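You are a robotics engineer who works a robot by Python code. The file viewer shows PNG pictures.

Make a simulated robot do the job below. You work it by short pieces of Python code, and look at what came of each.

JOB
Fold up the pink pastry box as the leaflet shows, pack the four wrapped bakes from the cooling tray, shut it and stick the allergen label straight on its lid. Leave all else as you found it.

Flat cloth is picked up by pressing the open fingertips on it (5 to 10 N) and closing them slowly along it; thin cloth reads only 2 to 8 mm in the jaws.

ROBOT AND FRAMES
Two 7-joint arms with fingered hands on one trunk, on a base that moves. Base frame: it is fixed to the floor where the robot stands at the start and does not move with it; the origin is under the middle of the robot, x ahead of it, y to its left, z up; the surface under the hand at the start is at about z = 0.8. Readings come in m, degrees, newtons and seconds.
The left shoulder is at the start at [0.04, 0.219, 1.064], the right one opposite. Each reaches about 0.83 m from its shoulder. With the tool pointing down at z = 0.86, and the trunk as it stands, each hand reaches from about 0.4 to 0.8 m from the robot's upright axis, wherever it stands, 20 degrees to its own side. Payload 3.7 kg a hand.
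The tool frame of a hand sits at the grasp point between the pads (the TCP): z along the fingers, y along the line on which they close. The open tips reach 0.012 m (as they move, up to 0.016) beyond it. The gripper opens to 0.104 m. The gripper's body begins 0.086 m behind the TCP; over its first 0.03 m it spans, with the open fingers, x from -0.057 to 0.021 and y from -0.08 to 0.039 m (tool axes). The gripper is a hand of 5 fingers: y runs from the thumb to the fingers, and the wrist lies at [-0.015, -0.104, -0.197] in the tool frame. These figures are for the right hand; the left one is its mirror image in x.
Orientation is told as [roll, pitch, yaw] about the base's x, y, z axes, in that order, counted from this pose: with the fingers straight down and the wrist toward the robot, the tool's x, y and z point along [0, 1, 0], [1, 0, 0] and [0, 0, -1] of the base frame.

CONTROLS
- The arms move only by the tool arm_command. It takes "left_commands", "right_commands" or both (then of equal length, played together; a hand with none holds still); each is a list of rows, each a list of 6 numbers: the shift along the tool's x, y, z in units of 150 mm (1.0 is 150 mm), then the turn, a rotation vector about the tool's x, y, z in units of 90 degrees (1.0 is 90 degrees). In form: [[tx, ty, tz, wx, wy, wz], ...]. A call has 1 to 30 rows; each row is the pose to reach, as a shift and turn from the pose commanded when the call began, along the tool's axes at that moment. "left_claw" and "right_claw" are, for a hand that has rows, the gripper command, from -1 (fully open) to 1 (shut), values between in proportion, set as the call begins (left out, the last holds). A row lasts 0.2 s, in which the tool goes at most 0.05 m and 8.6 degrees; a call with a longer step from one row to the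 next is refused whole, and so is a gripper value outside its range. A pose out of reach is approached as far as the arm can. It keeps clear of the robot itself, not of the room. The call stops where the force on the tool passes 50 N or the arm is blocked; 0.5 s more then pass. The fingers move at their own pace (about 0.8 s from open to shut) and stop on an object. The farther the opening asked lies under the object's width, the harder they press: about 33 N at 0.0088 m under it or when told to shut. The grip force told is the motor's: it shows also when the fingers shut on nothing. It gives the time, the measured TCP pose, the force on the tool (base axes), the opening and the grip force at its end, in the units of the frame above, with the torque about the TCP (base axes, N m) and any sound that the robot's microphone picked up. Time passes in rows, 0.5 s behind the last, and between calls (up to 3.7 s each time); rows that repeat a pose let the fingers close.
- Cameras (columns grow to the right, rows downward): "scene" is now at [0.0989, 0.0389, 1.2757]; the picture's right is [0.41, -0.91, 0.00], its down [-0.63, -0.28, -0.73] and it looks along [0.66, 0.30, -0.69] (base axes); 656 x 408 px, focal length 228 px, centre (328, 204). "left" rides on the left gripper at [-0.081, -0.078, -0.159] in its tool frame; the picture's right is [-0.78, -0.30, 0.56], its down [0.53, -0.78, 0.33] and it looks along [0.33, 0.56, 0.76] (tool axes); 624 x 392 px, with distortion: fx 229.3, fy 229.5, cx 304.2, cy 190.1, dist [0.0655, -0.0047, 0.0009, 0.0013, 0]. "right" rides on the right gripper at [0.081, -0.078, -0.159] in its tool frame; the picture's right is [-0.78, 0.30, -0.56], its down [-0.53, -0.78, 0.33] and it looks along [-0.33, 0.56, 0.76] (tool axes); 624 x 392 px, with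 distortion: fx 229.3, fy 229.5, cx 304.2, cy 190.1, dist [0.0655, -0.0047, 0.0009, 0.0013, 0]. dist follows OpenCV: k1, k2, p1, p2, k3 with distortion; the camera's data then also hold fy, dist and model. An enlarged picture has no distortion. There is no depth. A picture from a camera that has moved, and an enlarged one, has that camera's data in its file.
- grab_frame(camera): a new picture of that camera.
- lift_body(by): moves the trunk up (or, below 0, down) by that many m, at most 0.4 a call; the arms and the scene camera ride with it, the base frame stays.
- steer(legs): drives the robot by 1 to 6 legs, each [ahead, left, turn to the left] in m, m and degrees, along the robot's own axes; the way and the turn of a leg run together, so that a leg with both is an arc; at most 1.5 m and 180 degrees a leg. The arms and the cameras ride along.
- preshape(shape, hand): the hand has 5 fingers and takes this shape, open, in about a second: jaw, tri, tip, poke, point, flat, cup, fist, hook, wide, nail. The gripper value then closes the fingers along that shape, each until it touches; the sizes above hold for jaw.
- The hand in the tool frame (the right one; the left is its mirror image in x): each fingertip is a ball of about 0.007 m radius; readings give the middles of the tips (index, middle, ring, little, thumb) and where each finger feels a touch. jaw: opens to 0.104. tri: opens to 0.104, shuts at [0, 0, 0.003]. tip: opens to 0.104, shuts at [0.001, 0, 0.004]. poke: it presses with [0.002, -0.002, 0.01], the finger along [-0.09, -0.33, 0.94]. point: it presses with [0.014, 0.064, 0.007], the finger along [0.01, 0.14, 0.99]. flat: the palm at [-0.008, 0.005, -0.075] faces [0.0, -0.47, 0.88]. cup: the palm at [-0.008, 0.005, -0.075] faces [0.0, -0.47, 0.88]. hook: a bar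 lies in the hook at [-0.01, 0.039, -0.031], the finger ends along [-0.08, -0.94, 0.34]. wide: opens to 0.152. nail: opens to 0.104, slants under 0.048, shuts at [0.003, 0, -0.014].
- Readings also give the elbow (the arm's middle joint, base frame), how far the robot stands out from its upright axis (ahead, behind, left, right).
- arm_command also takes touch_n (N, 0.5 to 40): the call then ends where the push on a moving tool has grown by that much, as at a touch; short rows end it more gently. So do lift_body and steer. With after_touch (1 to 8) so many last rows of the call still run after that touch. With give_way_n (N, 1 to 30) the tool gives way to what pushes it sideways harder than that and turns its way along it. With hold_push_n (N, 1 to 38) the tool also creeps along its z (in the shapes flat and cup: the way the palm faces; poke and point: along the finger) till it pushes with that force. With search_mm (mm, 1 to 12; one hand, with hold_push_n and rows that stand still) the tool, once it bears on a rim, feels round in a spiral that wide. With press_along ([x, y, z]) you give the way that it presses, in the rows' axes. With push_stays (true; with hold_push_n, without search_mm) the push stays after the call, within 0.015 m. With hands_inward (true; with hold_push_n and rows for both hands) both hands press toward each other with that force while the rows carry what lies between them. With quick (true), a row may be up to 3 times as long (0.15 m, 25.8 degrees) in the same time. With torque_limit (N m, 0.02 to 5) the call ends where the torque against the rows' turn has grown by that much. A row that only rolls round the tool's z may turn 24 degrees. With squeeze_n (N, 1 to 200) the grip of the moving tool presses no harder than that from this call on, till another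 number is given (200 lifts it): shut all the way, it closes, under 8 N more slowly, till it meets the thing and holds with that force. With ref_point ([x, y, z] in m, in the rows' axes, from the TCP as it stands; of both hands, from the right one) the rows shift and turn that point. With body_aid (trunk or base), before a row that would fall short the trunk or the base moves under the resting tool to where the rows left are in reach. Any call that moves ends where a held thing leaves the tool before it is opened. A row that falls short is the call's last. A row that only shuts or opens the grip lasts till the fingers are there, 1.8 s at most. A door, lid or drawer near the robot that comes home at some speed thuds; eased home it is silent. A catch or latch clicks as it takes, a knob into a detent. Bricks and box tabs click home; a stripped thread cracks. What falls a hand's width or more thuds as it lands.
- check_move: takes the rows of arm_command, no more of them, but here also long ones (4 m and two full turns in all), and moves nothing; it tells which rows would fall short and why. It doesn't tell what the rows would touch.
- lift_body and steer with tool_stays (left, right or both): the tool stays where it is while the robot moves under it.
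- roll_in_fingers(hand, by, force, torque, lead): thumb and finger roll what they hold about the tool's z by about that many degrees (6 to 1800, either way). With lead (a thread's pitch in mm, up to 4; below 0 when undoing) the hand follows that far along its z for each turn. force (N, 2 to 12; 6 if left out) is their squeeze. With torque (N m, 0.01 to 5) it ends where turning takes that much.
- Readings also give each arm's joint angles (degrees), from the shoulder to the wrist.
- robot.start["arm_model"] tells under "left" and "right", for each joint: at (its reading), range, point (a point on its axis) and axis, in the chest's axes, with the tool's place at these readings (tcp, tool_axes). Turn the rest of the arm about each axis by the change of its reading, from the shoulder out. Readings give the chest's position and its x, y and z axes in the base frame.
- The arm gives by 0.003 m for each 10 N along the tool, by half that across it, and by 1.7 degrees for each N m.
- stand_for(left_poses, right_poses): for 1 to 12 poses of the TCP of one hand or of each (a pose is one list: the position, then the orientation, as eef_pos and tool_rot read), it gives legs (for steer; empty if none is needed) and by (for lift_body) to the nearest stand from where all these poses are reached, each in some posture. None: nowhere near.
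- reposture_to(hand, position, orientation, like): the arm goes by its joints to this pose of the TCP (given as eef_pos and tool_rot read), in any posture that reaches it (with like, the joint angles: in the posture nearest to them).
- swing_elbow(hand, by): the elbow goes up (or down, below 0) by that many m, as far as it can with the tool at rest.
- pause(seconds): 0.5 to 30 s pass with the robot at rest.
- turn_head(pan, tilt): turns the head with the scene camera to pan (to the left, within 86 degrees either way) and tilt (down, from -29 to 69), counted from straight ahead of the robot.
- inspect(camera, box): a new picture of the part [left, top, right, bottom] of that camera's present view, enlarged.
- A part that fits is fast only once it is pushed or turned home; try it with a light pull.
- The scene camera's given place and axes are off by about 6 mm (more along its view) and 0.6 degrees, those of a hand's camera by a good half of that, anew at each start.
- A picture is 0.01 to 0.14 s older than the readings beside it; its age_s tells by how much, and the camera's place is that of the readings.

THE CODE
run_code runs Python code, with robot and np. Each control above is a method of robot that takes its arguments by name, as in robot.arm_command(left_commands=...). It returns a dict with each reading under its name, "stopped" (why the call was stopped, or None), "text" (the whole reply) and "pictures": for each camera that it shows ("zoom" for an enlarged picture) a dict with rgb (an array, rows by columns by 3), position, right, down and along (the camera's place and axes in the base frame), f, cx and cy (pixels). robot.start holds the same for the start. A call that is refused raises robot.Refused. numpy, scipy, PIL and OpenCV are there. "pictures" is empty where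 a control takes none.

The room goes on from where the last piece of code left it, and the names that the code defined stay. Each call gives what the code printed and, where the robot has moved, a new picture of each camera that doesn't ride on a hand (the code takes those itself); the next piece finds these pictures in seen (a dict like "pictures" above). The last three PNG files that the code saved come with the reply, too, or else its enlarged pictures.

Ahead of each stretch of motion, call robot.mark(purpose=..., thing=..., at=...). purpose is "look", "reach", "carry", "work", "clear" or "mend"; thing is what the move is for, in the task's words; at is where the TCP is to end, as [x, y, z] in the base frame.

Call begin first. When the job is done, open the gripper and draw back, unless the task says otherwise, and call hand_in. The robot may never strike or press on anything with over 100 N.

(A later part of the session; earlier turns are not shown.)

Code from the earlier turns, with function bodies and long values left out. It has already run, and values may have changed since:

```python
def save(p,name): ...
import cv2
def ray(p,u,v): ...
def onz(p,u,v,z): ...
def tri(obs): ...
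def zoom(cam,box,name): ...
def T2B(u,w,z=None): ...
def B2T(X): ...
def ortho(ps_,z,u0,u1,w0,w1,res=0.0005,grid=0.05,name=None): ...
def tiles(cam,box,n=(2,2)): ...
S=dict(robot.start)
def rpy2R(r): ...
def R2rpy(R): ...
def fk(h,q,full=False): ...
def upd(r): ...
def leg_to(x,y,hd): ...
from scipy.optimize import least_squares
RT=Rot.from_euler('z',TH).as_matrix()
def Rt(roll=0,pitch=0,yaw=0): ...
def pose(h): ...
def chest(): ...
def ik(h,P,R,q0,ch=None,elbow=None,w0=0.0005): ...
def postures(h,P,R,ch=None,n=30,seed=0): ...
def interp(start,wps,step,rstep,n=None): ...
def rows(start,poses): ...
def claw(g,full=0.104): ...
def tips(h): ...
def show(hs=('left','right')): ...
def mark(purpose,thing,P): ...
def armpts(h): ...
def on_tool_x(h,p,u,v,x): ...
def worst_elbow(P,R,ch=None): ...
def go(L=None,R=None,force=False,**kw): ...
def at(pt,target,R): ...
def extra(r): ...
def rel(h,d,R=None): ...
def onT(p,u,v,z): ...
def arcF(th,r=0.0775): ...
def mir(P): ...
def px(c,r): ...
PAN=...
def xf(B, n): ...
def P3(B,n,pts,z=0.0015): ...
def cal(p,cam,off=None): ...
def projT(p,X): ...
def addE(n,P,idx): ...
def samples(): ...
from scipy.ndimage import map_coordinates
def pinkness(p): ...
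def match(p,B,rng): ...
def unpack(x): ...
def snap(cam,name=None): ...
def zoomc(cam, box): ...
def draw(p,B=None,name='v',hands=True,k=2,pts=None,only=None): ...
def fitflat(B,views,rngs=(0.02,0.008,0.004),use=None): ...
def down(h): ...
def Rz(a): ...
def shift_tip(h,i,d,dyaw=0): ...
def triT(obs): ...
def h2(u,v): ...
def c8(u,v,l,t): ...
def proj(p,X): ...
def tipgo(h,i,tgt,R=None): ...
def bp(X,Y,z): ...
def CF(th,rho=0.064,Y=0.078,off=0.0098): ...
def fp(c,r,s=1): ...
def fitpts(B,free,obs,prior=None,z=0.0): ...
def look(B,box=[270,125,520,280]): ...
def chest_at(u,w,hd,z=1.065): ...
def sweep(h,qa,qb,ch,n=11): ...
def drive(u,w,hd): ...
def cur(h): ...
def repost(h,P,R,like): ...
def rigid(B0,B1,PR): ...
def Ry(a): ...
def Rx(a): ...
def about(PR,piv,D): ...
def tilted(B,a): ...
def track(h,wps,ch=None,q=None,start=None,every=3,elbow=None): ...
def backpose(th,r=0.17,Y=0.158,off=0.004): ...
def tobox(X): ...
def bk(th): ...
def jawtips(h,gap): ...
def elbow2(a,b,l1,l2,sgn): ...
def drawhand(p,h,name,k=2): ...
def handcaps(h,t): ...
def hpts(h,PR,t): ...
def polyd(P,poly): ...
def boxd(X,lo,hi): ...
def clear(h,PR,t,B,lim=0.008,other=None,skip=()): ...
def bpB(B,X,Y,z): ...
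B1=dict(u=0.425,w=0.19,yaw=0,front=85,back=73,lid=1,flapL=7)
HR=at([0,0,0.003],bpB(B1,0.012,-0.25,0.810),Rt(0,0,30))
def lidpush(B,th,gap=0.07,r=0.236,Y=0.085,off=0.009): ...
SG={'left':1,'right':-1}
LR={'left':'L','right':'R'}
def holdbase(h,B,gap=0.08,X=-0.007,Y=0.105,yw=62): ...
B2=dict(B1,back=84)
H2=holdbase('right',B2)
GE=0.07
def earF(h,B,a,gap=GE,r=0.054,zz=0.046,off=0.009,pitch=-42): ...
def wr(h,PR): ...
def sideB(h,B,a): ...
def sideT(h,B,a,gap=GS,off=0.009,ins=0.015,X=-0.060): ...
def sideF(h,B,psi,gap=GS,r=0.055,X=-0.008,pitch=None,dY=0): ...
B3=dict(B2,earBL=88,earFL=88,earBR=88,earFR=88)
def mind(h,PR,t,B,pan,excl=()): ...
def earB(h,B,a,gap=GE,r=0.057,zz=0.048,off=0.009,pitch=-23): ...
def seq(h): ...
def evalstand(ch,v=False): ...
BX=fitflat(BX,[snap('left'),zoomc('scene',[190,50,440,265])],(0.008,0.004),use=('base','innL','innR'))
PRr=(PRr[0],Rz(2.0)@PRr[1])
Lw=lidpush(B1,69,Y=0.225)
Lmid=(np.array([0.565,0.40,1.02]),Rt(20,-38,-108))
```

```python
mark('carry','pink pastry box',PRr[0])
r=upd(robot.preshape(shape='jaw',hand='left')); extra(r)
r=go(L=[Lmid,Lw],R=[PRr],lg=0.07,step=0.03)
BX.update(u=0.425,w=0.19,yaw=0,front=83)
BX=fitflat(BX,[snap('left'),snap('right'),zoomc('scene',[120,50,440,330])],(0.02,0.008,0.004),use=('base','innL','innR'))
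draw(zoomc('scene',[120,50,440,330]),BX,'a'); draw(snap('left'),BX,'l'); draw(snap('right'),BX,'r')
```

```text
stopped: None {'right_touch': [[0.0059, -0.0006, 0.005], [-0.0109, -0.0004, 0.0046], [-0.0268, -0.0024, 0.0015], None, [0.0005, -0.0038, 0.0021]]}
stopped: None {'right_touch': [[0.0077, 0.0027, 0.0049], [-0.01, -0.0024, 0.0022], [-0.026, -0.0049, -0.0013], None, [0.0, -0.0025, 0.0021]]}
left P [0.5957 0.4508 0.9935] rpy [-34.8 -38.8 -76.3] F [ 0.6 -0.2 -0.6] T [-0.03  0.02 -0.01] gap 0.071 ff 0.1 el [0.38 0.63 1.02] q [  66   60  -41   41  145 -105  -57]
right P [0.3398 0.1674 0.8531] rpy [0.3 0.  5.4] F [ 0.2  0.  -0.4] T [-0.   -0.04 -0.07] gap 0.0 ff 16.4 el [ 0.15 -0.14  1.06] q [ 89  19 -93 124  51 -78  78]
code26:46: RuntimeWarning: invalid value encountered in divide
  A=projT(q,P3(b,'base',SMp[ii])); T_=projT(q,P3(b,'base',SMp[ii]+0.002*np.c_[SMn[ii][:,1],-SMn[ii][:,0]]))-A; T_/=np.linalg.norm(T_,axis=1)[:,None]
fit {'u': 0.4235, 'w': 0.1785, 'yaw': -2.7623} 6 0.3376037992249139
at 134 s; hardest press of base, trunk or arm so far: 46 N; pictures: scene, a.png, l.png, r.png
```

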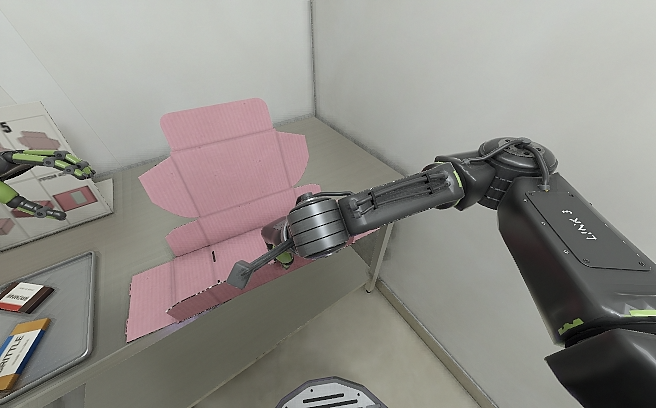

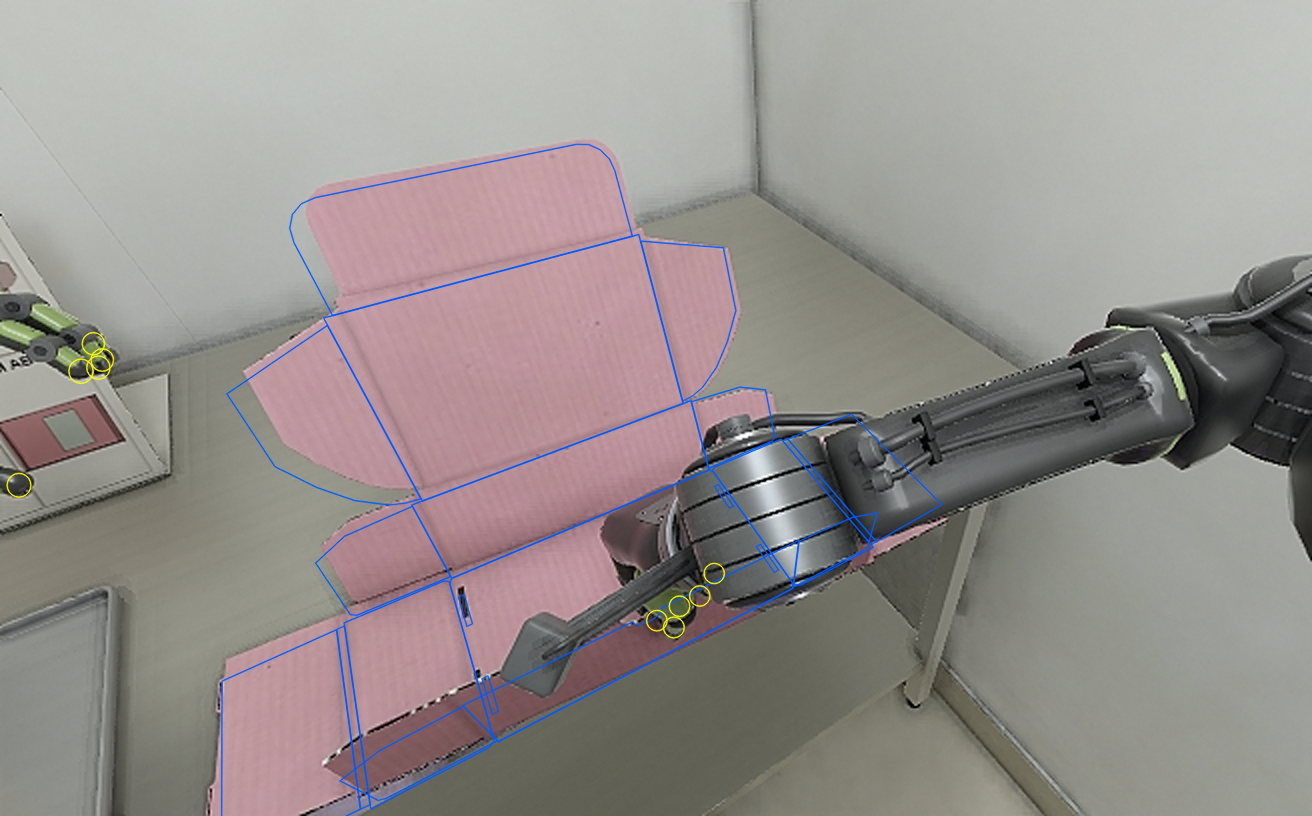

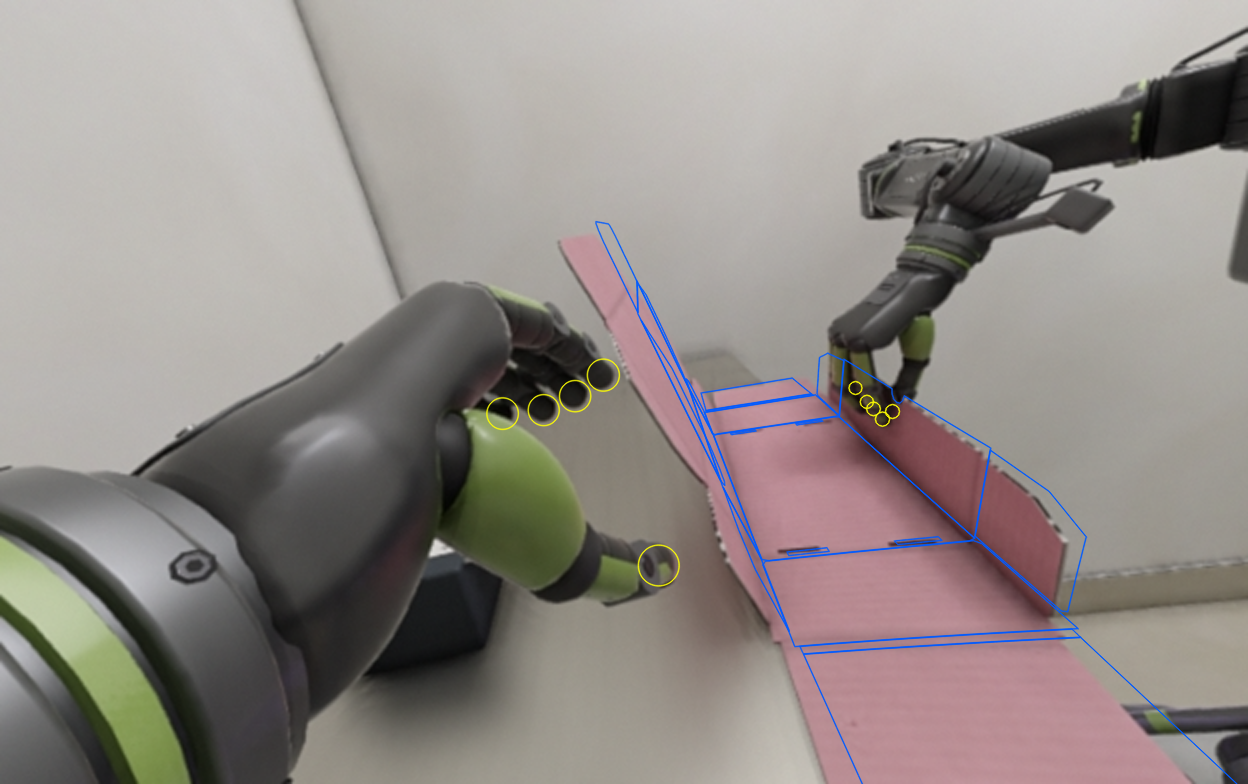

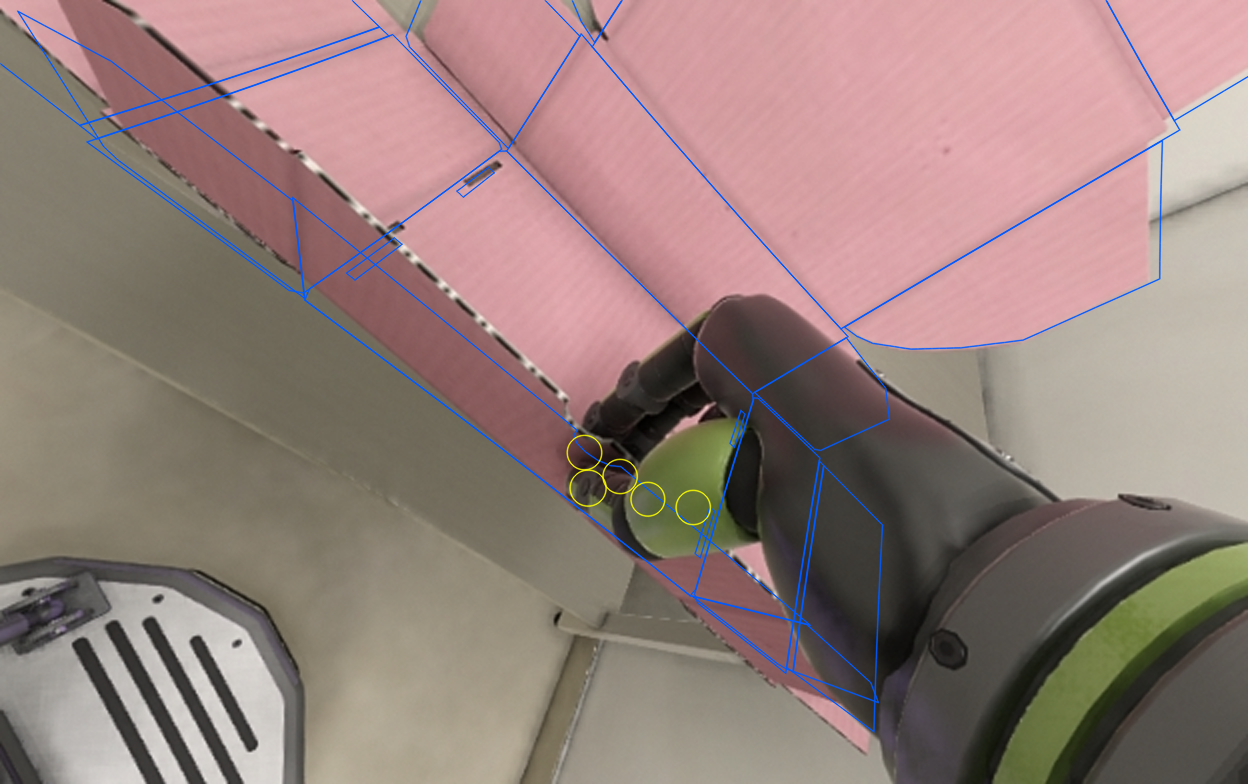

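```python
ES=[]
for n,poly in PAN.items():
    P=np.array(poly,float); ar=0.5*np.sum(P[:,0]*np.roll(P[:,1],-1)-np.roll(P[:,0],-1)*P[:,1])
    for a,b in zip(P,np.roll(P,-1,0)):
        L=np.linalg.norm(b-a)
        if L<0.008: continue
        e=(b-a)/L; nn=np.array([e[1],-e[0]])*np.sign(ar)
        for s in np.arange(0.005,L-0.003,0.008): ES.append((n,a+e*s,e,nn))
ESn=np.array([e[0] for e in ES]); ESp=np.array([e[1] for e in ES]); ESe=np.array([e[2] for e in ES]); ESo=np.array([e[3] for e in ES])
def epts(B,p,idx):
    X=np.zeros((len(idx),3)); T=X.copy(); O=X.copy(); cam=RT.T@p['position']
    for n in set(ESn[idx]):
        m=ESn[idx]==n; R_,t_=xf(B,n); z=0.0015*np.sign((cam-t_)@R_[:,2]); ii=idx[m]
        X[m]=np.c_[ESp[ii],np.full(m.sum(),z)]@R_.T+t_; T[m]=ESe[ii]@R_[:,:2].T; O[m]=ESo[ii]@R_[:,:2].T
    return X,T,O
def silmask(p,B):
    h,w=p['rgb'].shape[:2]; m=np.zeros((h,w),np.uint8)
    for n,poly in PAN.items():
        X=P3(B,n,poly,0)
        if ((X@RT.T-p['position'])@p['along']).min()<0.02: continue
        X=np.vstack([np.linspace(a,b,4,endpoint=False) for a,b in zip(X,np.roll(X,-1,0))])
        cv2.fillPoly(m,[np.int32(np.clip(projT(p,X),-3000,3000)*8)],1,8,3)
    return m
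def handmask(p):
    h,w=p['rgb'].shape[:2]; m=np.zeros((h,w),np.uint8)
    for hh in('left','right'):
        N,X,r=hpts(hh,pose(hh),S[hh+'_fingertips']); W=wr(hh,pose(hh)); E=RT.T@np.array(S[hh+'_elbow'])
        X=np.vstack([X,np.linspace(W,E,12)]); r=np.r_[r,np.full(12,0.052)]
        d=(X@RT.T-p['position'])@p['along']
        for x,rr,dd in zip(X,r,d):
            if dd>0.03 and dd/np.linalg.norm(RT@x-p['position'])>0.45:
                uv=projT(p,x)[0]
                if np.abs(uv).max()<3000: cv2.circle(m,(int(uv[0]),int(uv[1])),int((rr+0.004)*p['f']/dd),1,-1)
    return m
def fitall(B,views,free,rngs=(0.02,0.012,0.006,0.004),use=None,sig={}):
    B=dict(B); B0=dict(B); PK=[pinkness(p) for p in views]; HM=[handmask(p) for p in views]
    for rng in rngs:
        obs=[]
        for p,pk,hm in zip(views,PK,HM):
            idx=np.arange(len(ES)) if use is None else np.where(np.isin(ESn,use))[0]
            X,T,O=epts(B,p,idx); dv=X@RT.T-p['position']; d=dv@p['along']; ok=(d>0.04)&(d/np.linalg.norm(dv,axis=1)>0.5); idx,X,T,O,d=idx[ok],X[ok],T[ok],O[ok],d[ok]
            A=projT(p,X); t=projT(p,X+0.002*T)-A; o=projT(p,X+0.002*O)-A; t/=np.linalg.norm(t,axis=1)[:,None]+1e-9
            nn=np.c_[t[:,1],-t[:,0]]; nn*=np.sign((nn*o).sum(1))[:,None]; sm=silmask(p,B); h,w=pk.shape; keep=[]
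            for i in range(len(idx)):
                rp=max(3,rng*p['f']/d[i]); ds=np.linspace(-rp,rp,41); uv=A[i]+ds[:,None]*nn[i]
                if uv.min()<2 or uv[:,0].max()>w-3 or uv[:,1].max()>h-3: continue
                q=A[i]+nn[i]*max(2.5,0.003*p['f']/d[i])
                if sm[int(min(max(q[1],0),h-1)),int(min(max(q[0],0),w-1))]: continue
                v=map_coordinates(pk,[uv[:,1],uv[:,0]],order=1); hi=np.percentile(v[:20],80)
                if hi<18: continue
                js=[j for j in range(1,41) if v[j-1]>=hi*0.55>v[j] and v[j:j+10].min()<hi*0.35]
                if not js: continue
                j=min(js,key=lambda j:abs(j-20.5)); u=uv[j-1]+(uv[j]-uv[j-1])*(v[j-1]-hi*0.55)/(v[j-1]-v[j])
                if hm[int(u[1]),int(u[0])]: continue
                keep.append((idx[i],u,nn[i],d[i]/p['f']))
            if keep: obs.append((p,*[np.array(k) for k in zip(*keep)]))
        def res(x):
            b=dict(B,**dict(zip(free,x))); rr=[((projT(p,epts(b,p,ii)[0])-u)*nn).sum(1)*sc_/0.001 for p,ii,u,nn,sc_ in obs]
            return np.concatenate(rr+[[(b[k]-B0.get(k,0))/sig.get(k,0.03 if k in('u','w','z') else 12) for k in free]])
        s=least_squares(res,[B.get(k,0) for k in free],loss='cauchy',f_scale=max(1,rng*250),x_scale=[0.001 if k in('u','w','z') else 0.5 for k in free]); B.update({k:float(v) for k,v in zip(free,s.x)})
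    cnt={}
    for o in obs:
        for n in ESn[o[1]]: cnt[str(n)]=cnt.get(str(n),0)+1
    print({k:round(B[k],4 if k in('u','w','z') else 1) for k in free},'res %.1f mm'%np.median(np.abs(s.fun)),cnt); return B
SB=[120,50,440,330]
def views(): return [zoomc('scene',SB),snap('left'),snap('right')]
def dr(V,B):
    for p,n in zip(V,'alr'): draw(p,B,n)
V=views()
BX=fitall(dict(BX,u=0.425,w=0.182,yaw=-6,front=88),V,['u','w','yaw','front','back','lid','flapL']); dr(V,BX)
```

```text
{'u': 0.4247, 'w': 0.1805, 'yaw': -6.1, 'front': 83.6, 'back': 69.1, 'lid': 0.1, 'flapL': 6.7} res 0.7 mm {'base': 28, 'front': 43, 'tuck': 65, 'earFL': 31, 'earBL': 28, 'flapL': 49, 'outL': 24, 'innL': 46, 'earBR': 16, 'flapR': 69, 'back': 1, 'lid': 6, 'innR': 38, 'earFR': 10, 'outR': 9}
at 134 s; hardest press of base, trunk or arm so far: 46 N; pictures: a.png, l.png, r.png
```

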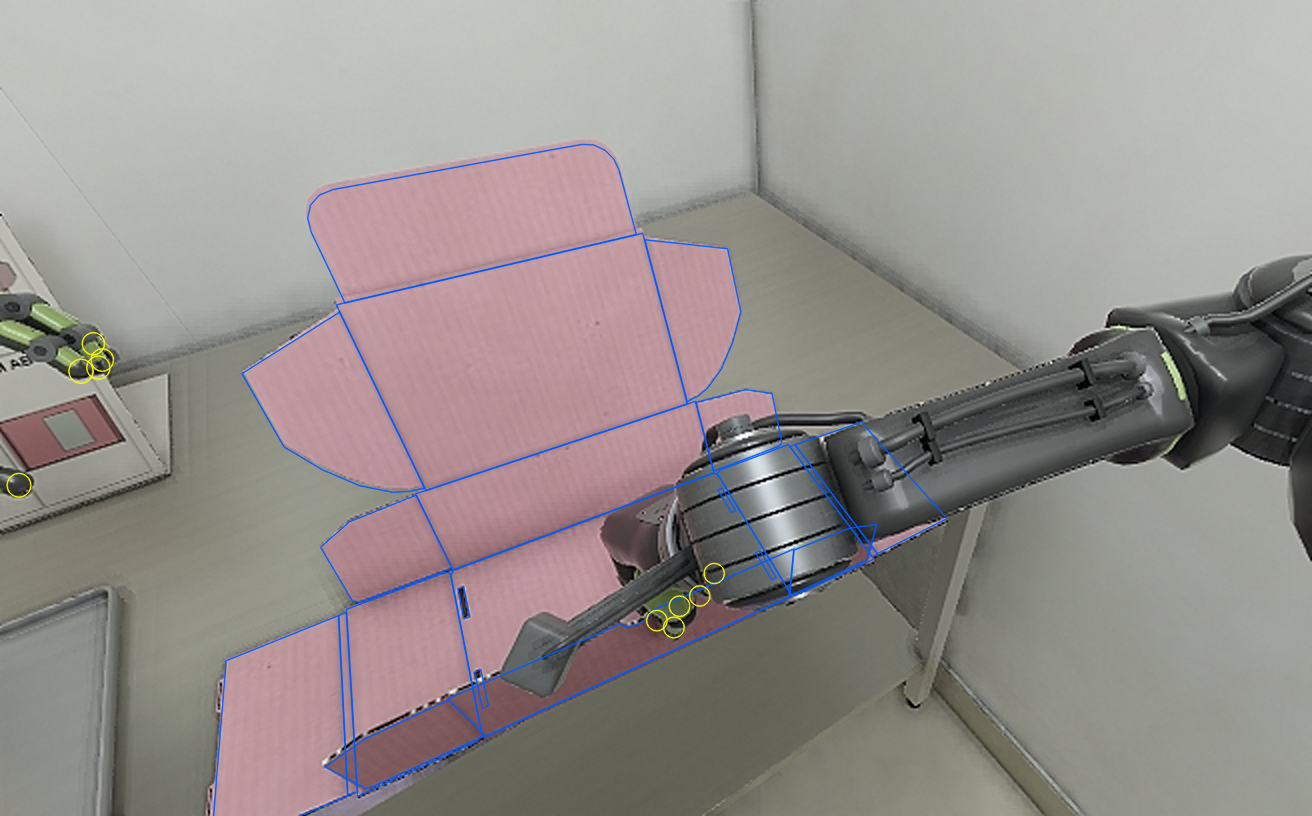

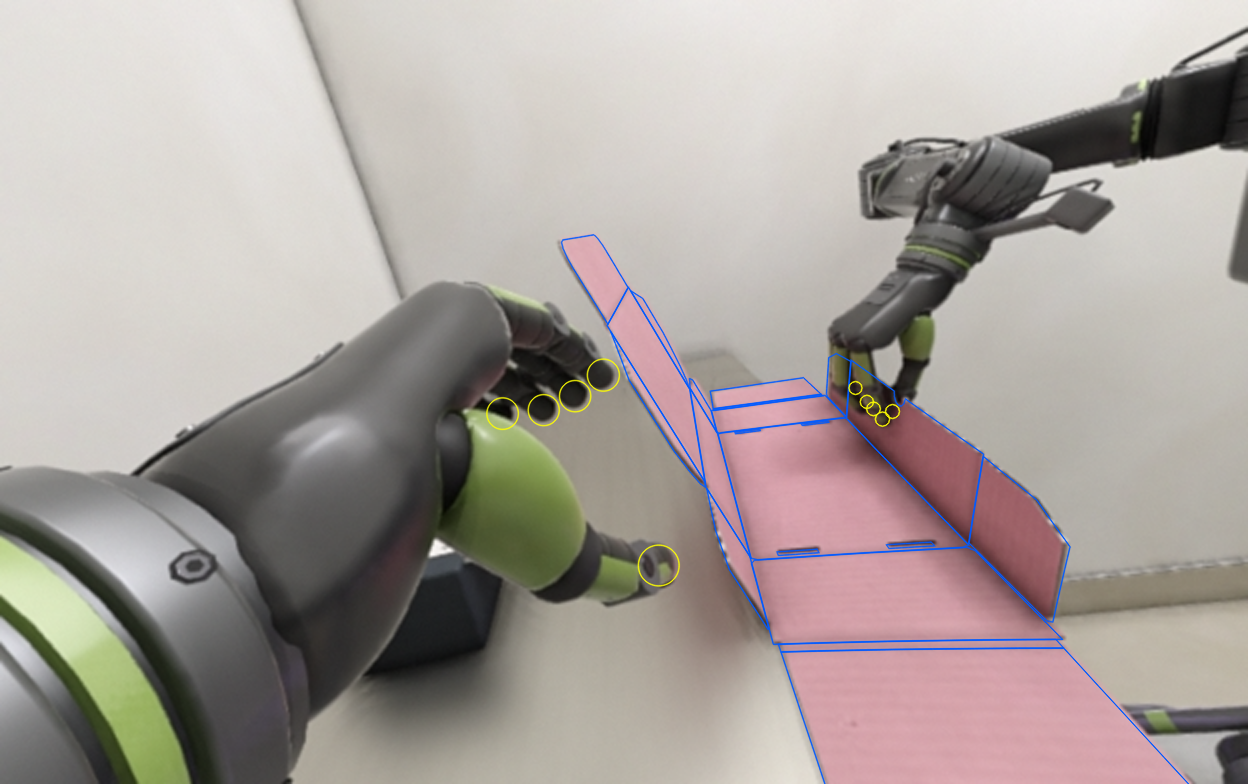

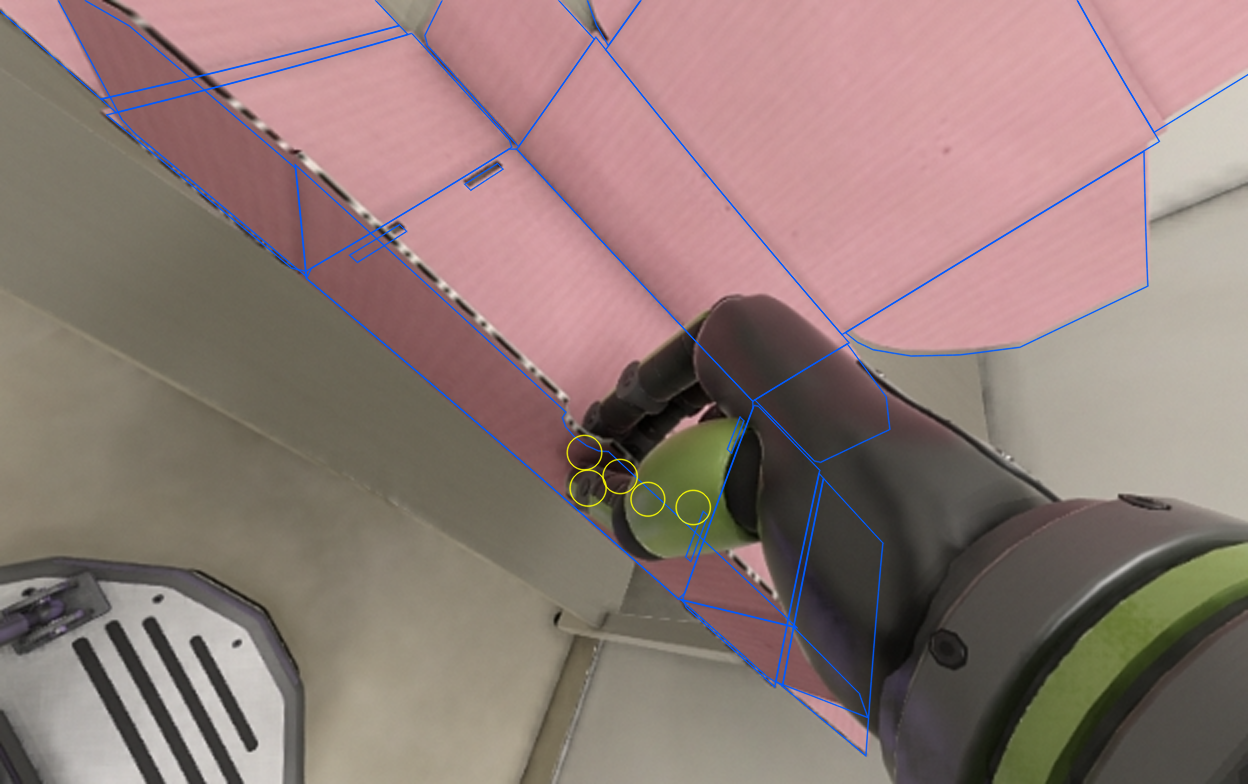

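```python
P,R=cur('right'); tg=(P+[0.0,0.001,0],Rz(7)@R)
mark('carry','pink pastry box',tg[0])
r=go(R=[tg],rstep=3.5)
V=views(); BX=fitall(dict(BX,yaw=0,w=0.19),V,['u','w','yaw','front','back','lid','flapL']); draw(V[1],BX,'l')
```

```text
stopped: None {'right_touch': [[0.0078, 0.0029, 0.005], [-0.0092, -0.0034, 0.0031], None, None, [0.0006, -0.0033, 0.002]]}
right P [0.3409 0.168  0.8534] rpy [ 0.3  0.  12.1] F [0.4 0.2 0.1] T [-0.05 -0.04 -0.15] gap 0.0 ff 16.0 el [ 0.15 -0.15  1.07] q [ 89  21 -93 124  52 -72  70]
{'u': 0.423, 'w': 0.1855, 'yaw': -4.0, 'front': 84.6, 'back': 68.6, 'lid': 0.6, 'flapL': 2.3} res 0.7 mm {'base': 36, 'front': 51, 'tuck': 57, 'earFL': 31, 'earBL': 28, 'flapL': 32, 'outL': 26, 'innL': 40, 'earBR': 9, 'flapR': 74, 'lid': 9, 'outR': 10, 'innR': 35, 'earFR': 11}
at 135 s; hardest press of base, trunk or arm so far: 46 N; pictures: scene, l.png
```

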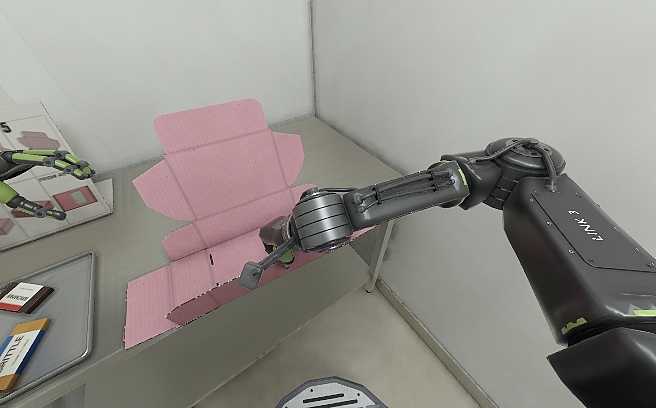

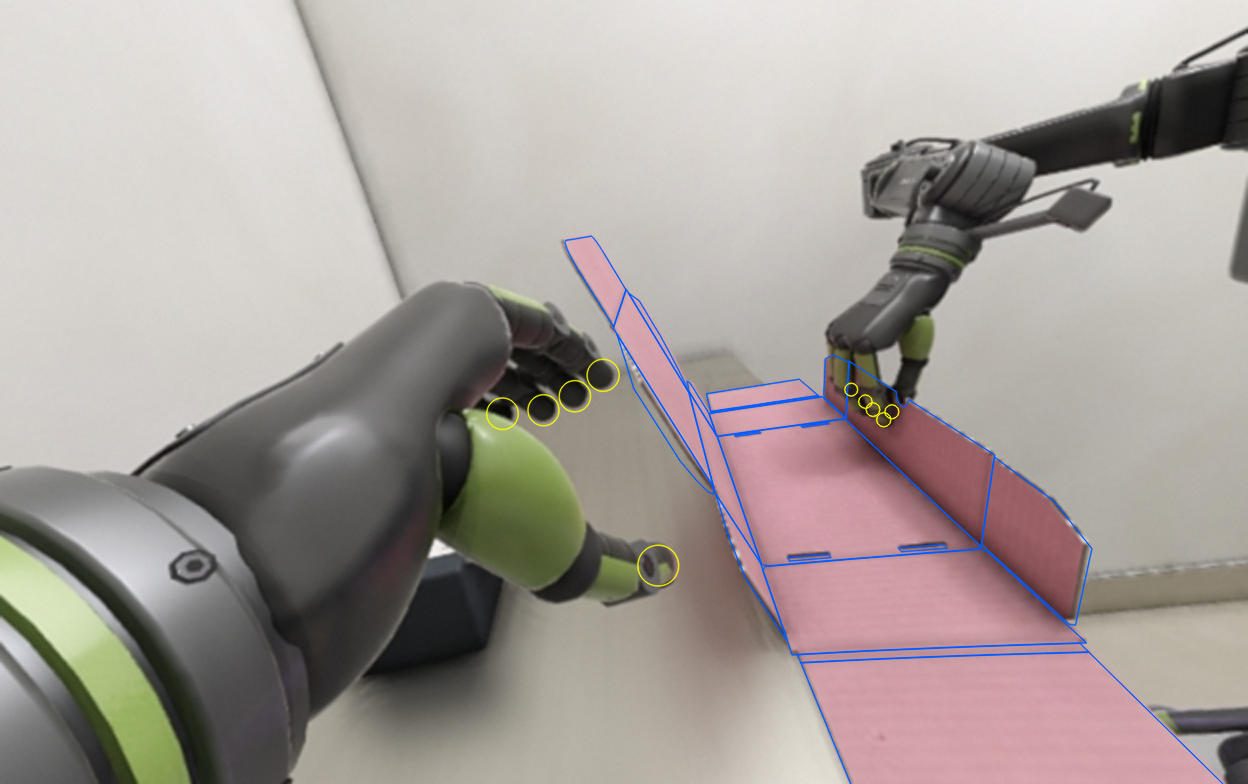

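```python
P,R=pose('right'); tg=(P+[-0.003,-0.010,0.0005],R)
mark('carry','pink pastry box',tg[0])
r=go(R=[tg],step=0.006)
V=views(); BX=fitall(dict(BX,yaw=-1.5,flapL=7),V,['u','w','yaw','front','back','lid']); draw(V[1],BX,'l')
```

```text
stopped: None {'right_touch': [[0.0083, 0.0015, 0.005], [-0.0104, -0.0016, 0.0038], [-0.0252, -0.0051, 0.0], None, [0.0003, -0.0031, 0.0017]]}
right P [0.3362 0.1609 0.8528] rpy [ 0.3  0.  12.1] F [-0.3 -0.1 -1. ] T [ 0.01 -0.04 -0.08] gap 0.0 ff 16.1 el [ 0.14 -0.16  1.06] q [ 89  23 -93 125  53 -72  69]
{'u': 0.4182, 'w': 0.1833, 'yaw': 1.2, 'front': 83.9, 'back': 68.2, 'lid': 1.8} res 0.8 mm {'base': 31, 'front': 47, 'tuck': 72, 'earFL': 28, 'earBL': 29, 'flapL': 37, 'outL': 26, 'innL': 33, 'earBR': 16, 'flapR': 75, 'back': 2, 'lid': 26, 'earFR': 20, 'outR': 10, 'innR': 38}
at 136 s; hardest press of base, trunk or arm so far: 46 N; pictures: scene, l.png
```

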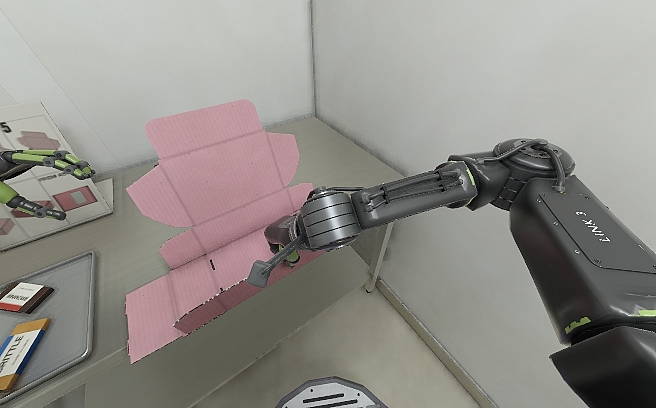

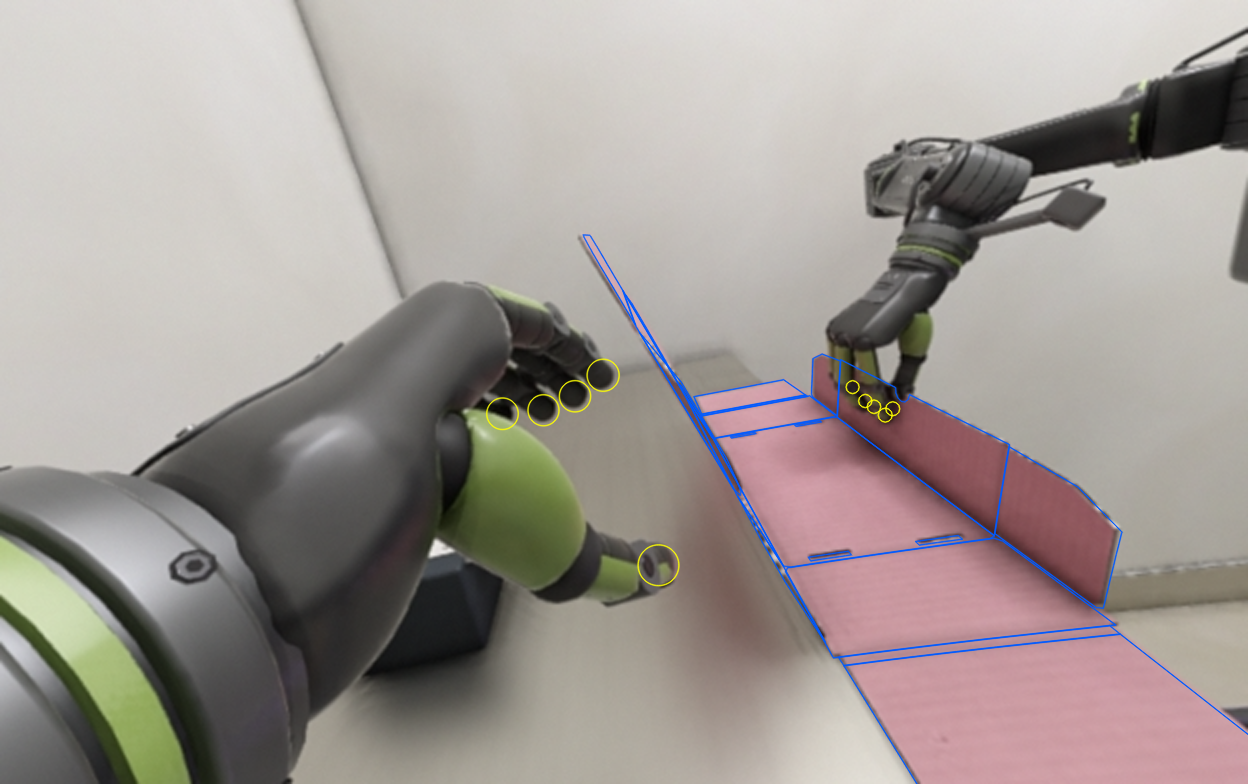

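```python
mark('clear','pink pastry box',cur('right')[0]+[0,0,0.07])
r=go(R=rel('right',[0,0,0.004]),rg=0.075,hold=1,squeeze_n=200,quiet=True)
r=upd(robot.lift_body(by=0.07)); extra(r); show()
V=views(); BX=fitall(BX,V,['u','w','yaw','front','back','lid']); 
HR=at([0,0,0.003],bpB(BX,0.012,-0.252,0.816),Rz(BX['yaw'])@Rt(0,0,30))
Rup=(HR[0]+[-0.02,0.02,0.085],HR[1])
Lw=lidpush(BX,BX['back']-2,Y=0.14); L0=lidpush(BX,BX['back']-1.5)
for PR in interp(cur('left'),[Lw,L0],0.02,5,6): print(clear('left',PR,jawtips('left',0.07),BX,0.012))
for PR in interp(cur('right'),[Rup,HR],0.02,5,8): print('R',clear('right',PR,jawtips('right',0.075),BX,0.012))
r=go(L=[Lw,L0],R=[Rup,HR],check=True)
```

```text
left P [0.5961 0.4501 1.0643] rpy [-34.8 -38.9 -76.2] F [-0.2  1.   0.1] T [ 0.03 -0.03  0.02] gap 0.071 ff 0.1 el [0.38 0.63 1.08] q [  66   60  -41   41  145 -105  -56]
right P [0.3359 0.1608 0.9282] rpy [ 0.3  0.1 12.2] F [ 0.7 -0.1  0.6] T [0.02 0.04 0.03] gap 0.0752 ff 0.0 el [ 0.14 -0.15  1.14] q [ 90  23 -92 125  54 -72  69]
{'u': 0.4169, 'w': 0.1844, 'yaw': 1.0, 'front': 82.0, 'back': 71.0, 'lid': -2.6} res 1.0 mm {'base': 51, 'front': 77, 'tuck': 73, 'earFL': 29, 'earBL': 40, 'flapL': 41, 'outL': 19, 'innL': 50, 'earFR': 13, 'flapR': 57, 'outR': 5, 'lid': 33, 'earBR': 2, 'innR': 47}




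index2/lid:2 index2/tuck:2 index2/flapL:6 index1/tuck:7
index2/tuck:-1 index1/tuck:-1 index2/lid:1
R 
R 
R 
R 
R 
R 
R 
R middle2/innR:4 index2/innR:5 thumb2/innR:6 middle2/table:7 ring2/innR:8 index2/table:8 thumb2/table:9
8 every row is in reach
left fingertips at the last pose, as now bent (base frame): [[0.476, 0.434, 1.018], [0.492, 0.437, 1.011], [0.507, 0.441, 1.007], [0.523, 0.452, 1.009], [0.447, 0.492, 0.963]]
right fingertips at the last pose, as now bent (base frame): [[0.46, 0.103, 0.816], [0.472, 0.091, 0.816], [0.485, 0.081, 0.82], [0.496, 0.071, 0.833], [0.405, 0.031, 0.817]]
at 138 s; hardest press of base, trunk or arm so far: 46 N; pictures: scene, 336_zoom.png
```

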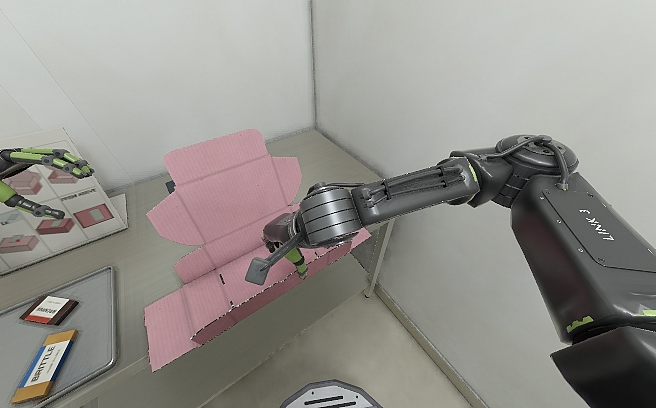

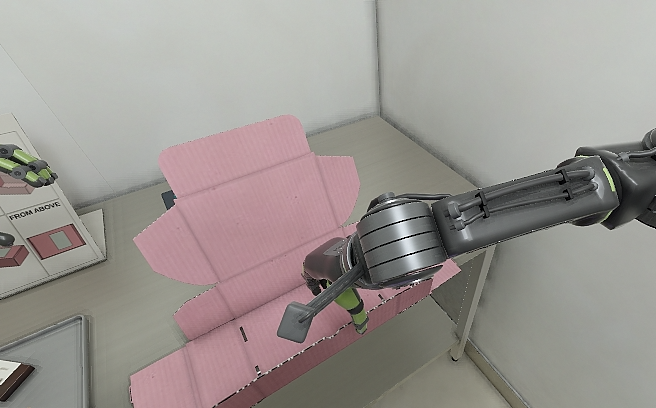

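```python
def lidpush(B,th,gap=0.07,r=0.236,Y=0.085,off=0.009):
    t=np.radians(th); c=bpB(B,0.0795+r*np.cos(t)+off*np.sin(t),Y,0.8015+r*np.sin(t)-off*np.cos(t))
    lean=np.interp(th,[66,135],[32,-30]); yw=-99
    return at(jawtips('left',gap)[0],c,Rz(B['yaw'])@Ry(lean)@Rt(0,-40,yw))
BX.update(back=69,lid=0)
Lw=lidpush(BX,65.5,Y=0.14); L0=lidpush(BX,66.5)
HR=at([0,0,0.003],bpB(BX,0.014,-0.252,0.8135),Rz(BX['yaw'])@Rt(0,0,30))
mark('reach','pink pastry box (hold its right side panel)',HR[0])
r=go(L=[Lw,L0],R=[Rup,(HR[0]+[0,0,0.02],HR[1]),HR],step=0.035)
r=go(R=rel('right',[0,0,0]),hold=3,hold_push_n=30,press_along=down('right'),push_stays=True)
V=views(); BX=fitall(BX,V,['u','w','yaw','front','back']); dr(V,BX)
```

```text
left P [0.5929 0.3071 0.9864] rpy [-40.8 -37.5 -72. ] F [ 0.2 -0.4 -0.2] T [ 0.03 -0.03  0.02] gap 0.071 ff 0.1 el [0.39 0.59 1.03] q [ 55  49 -38  52 141 -86 -55]
right P [ 0.4364 -0.0674  0.8183] rpy [-0.2 -0.1 31.1] F [ 0.  -0.2  0.2] T [ 0.01  0.03 -0.02] gap 0.0752 ff 0.0 el [ 0.07 -0.2   1.08] q [ 77  37 -92  80  94 -42 -21]
stopped: None {'left_mean force': [-0.03, 0.01, 0.04], 'right_mean force': [-1.38, -0.12, 15.02], 'right_still pressing with': 30, 'right_touch': [[0.0096, 0.0495, 0.0114], [-0.0087, 0.0405, 0.0103], None, None, [0.005, -0.0538, 0.01]]}
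right P [ 0.4388 -0.0657  0.8143] rpy [-0.5 -0.5 31. ] F [-4.5 -0.1 26.8] T [-0.13  0.31 -0.02] gap 0.0724 ff 0.1 el [ 0.08 -0.2   1.08] q [ 76  36 -92  78  94 -42 -22]
{'u': 0.4169, 'w': 0.1841, 'yaw': 0.9, 'front': 82.2, 'back': 69.2} res 0.7 mm {'base': 30, 'front': 55, 'tuck': 73, 'earFL': 2, 'earBL': 18, 'flapL': 24, 'outL': 3, 'innL': 15, 'earFR': 35, 'earBR': 19, 'flapR': 53, 'outR': 12, 'innR': 56, 'back': 2, 'lid': 24}
at 142 s; hardest press of base, trunk or arm so far: 46 N; pictures: scene, a.png, l.png, r.png
```

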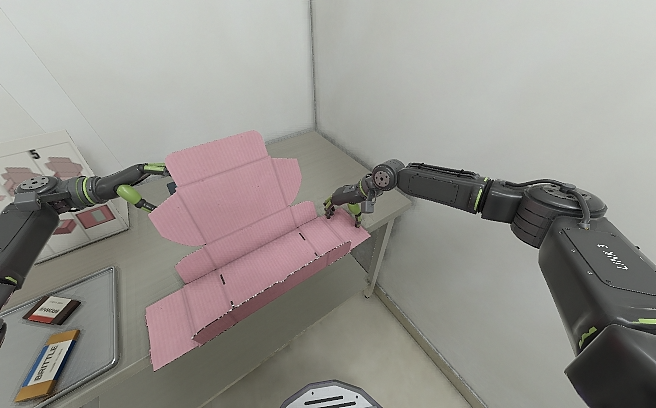

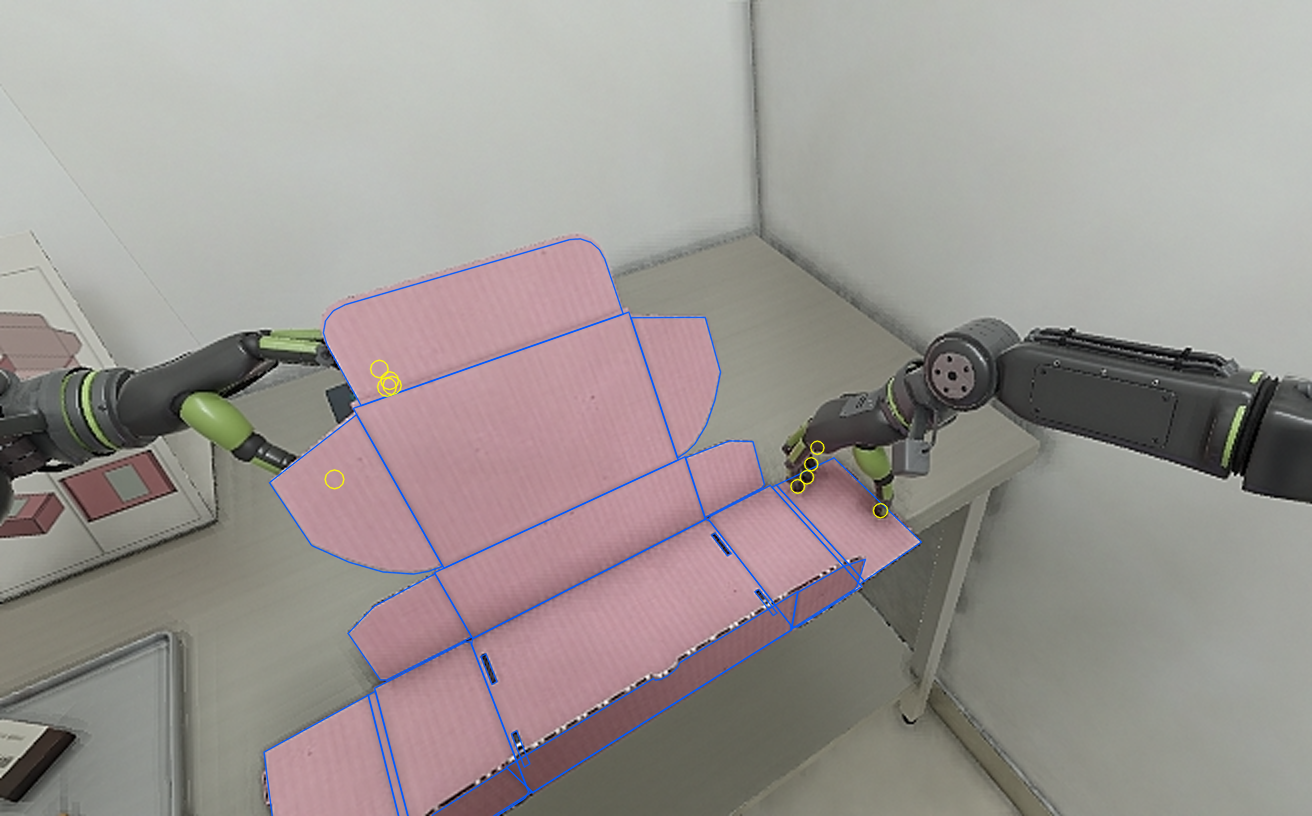

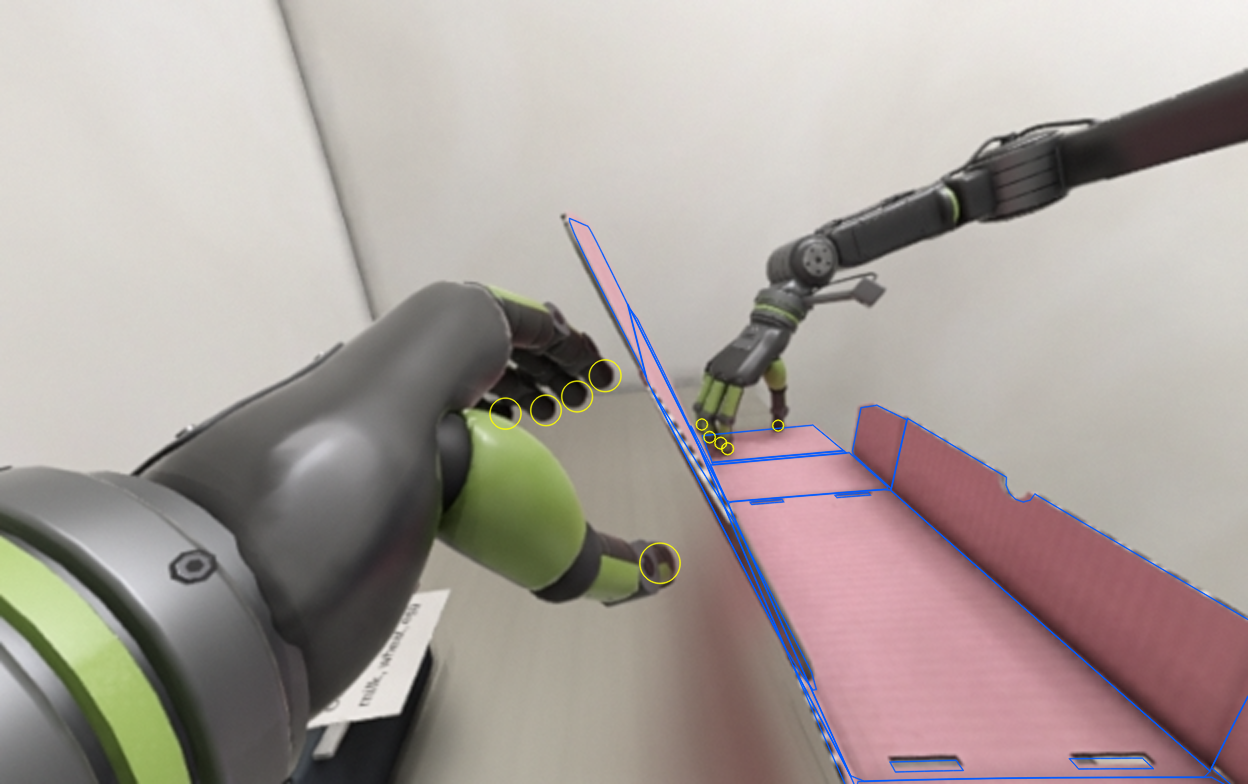

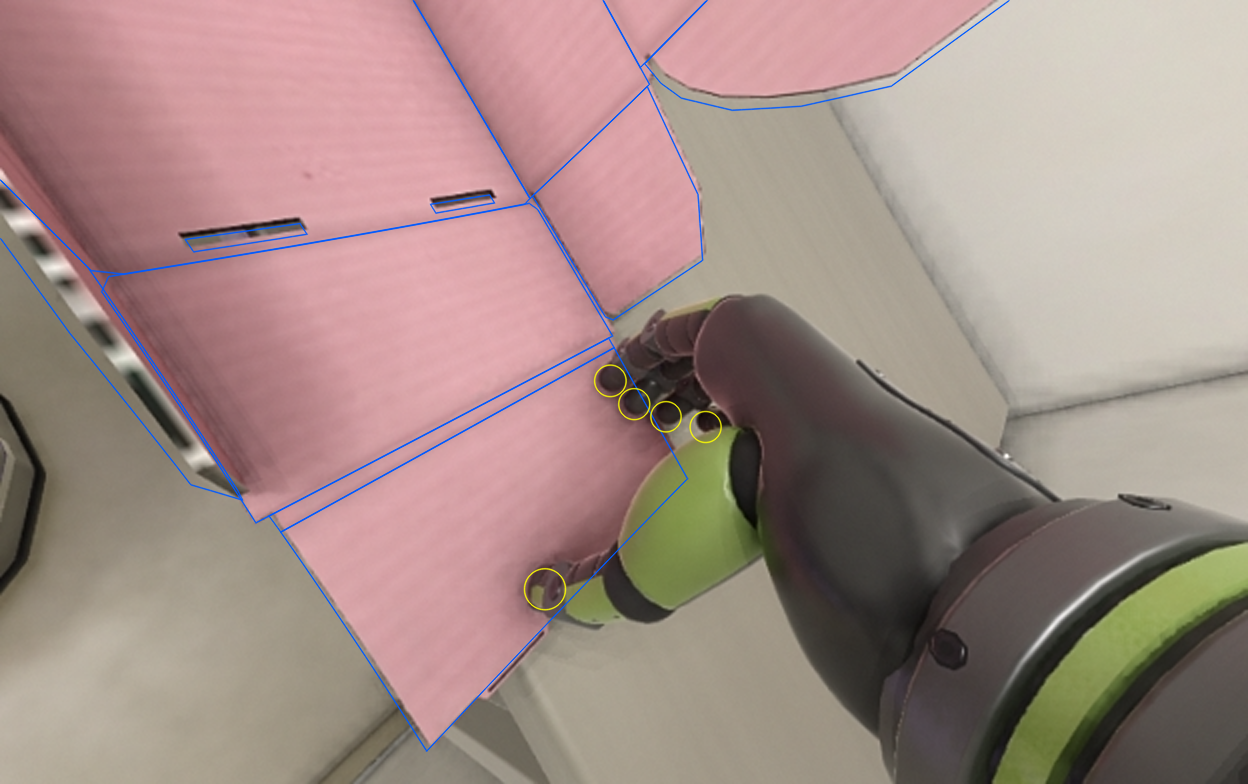

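```python
W=[lidpush(BX,t) for t in np.linspace(72,122,11)]
mark('work','pink pastry box (back wall)',W[-1][0])
r=go(L=W,step=0.025)
V=views(); B=fitall(dict(BX,back=119,lid=3),V,['u','w','yaw','back','lid','tuck']); dr(V,B); show(['right'])
```

```text
stopped: None {'left_touch': [[-0.0116, 0.0419, 0.0064], None, None, None, None], 'right_still pressing with': 30, 'right_touch': [[0.0087, 0.0451, 0.0115], [-0.0075, 0.0447, 0.0122], None, None, [0.0037, -0.0535, 0.0102]]}
left P [0.3977 0.2995 0.9884] rpy [  22.1  -35.  -111.4] F [0.9 0.  0.4] T [-0.02 -0.02  0.01] gap 0.0732 ff 0.0 el [0.26 0.74 1.15] q [  45   93  -59  128  164  -30 -107]
{'u': 0.4168, 'w': 0.184, 'yaw': 1.1, 'back': 118.0, 'lid': 4.4, 'tuck': 0.1} res 0.8 mm {'base': 30, 'front': 55, 'tuck': 60, 'earFL': 11, 'earBL': 7, 'flapL': 29, 'outL': 2, 'innL': 15, 'earFR': 18, 'earBR': 7, 'flapR': 5, 'outR': 14, 'innR': 53, 'back': 4, 'lid': 17}
right P [ 0.4406 -0.0654  0.8148] rpy [-0.7 -0.8 30.9] F [-2.8 -1.1 28.1] T [ 0.06  0.12 -0.03] gap 0.0746 ff 5.6 el [ 0.07 -0.2   1.07] q [ 76  36 -92  78  94 -42 -22]
at 146 s; hardest press of base, trunk or arm so far: 46 N; pictures: scene, a.png, l.png, r.png
```

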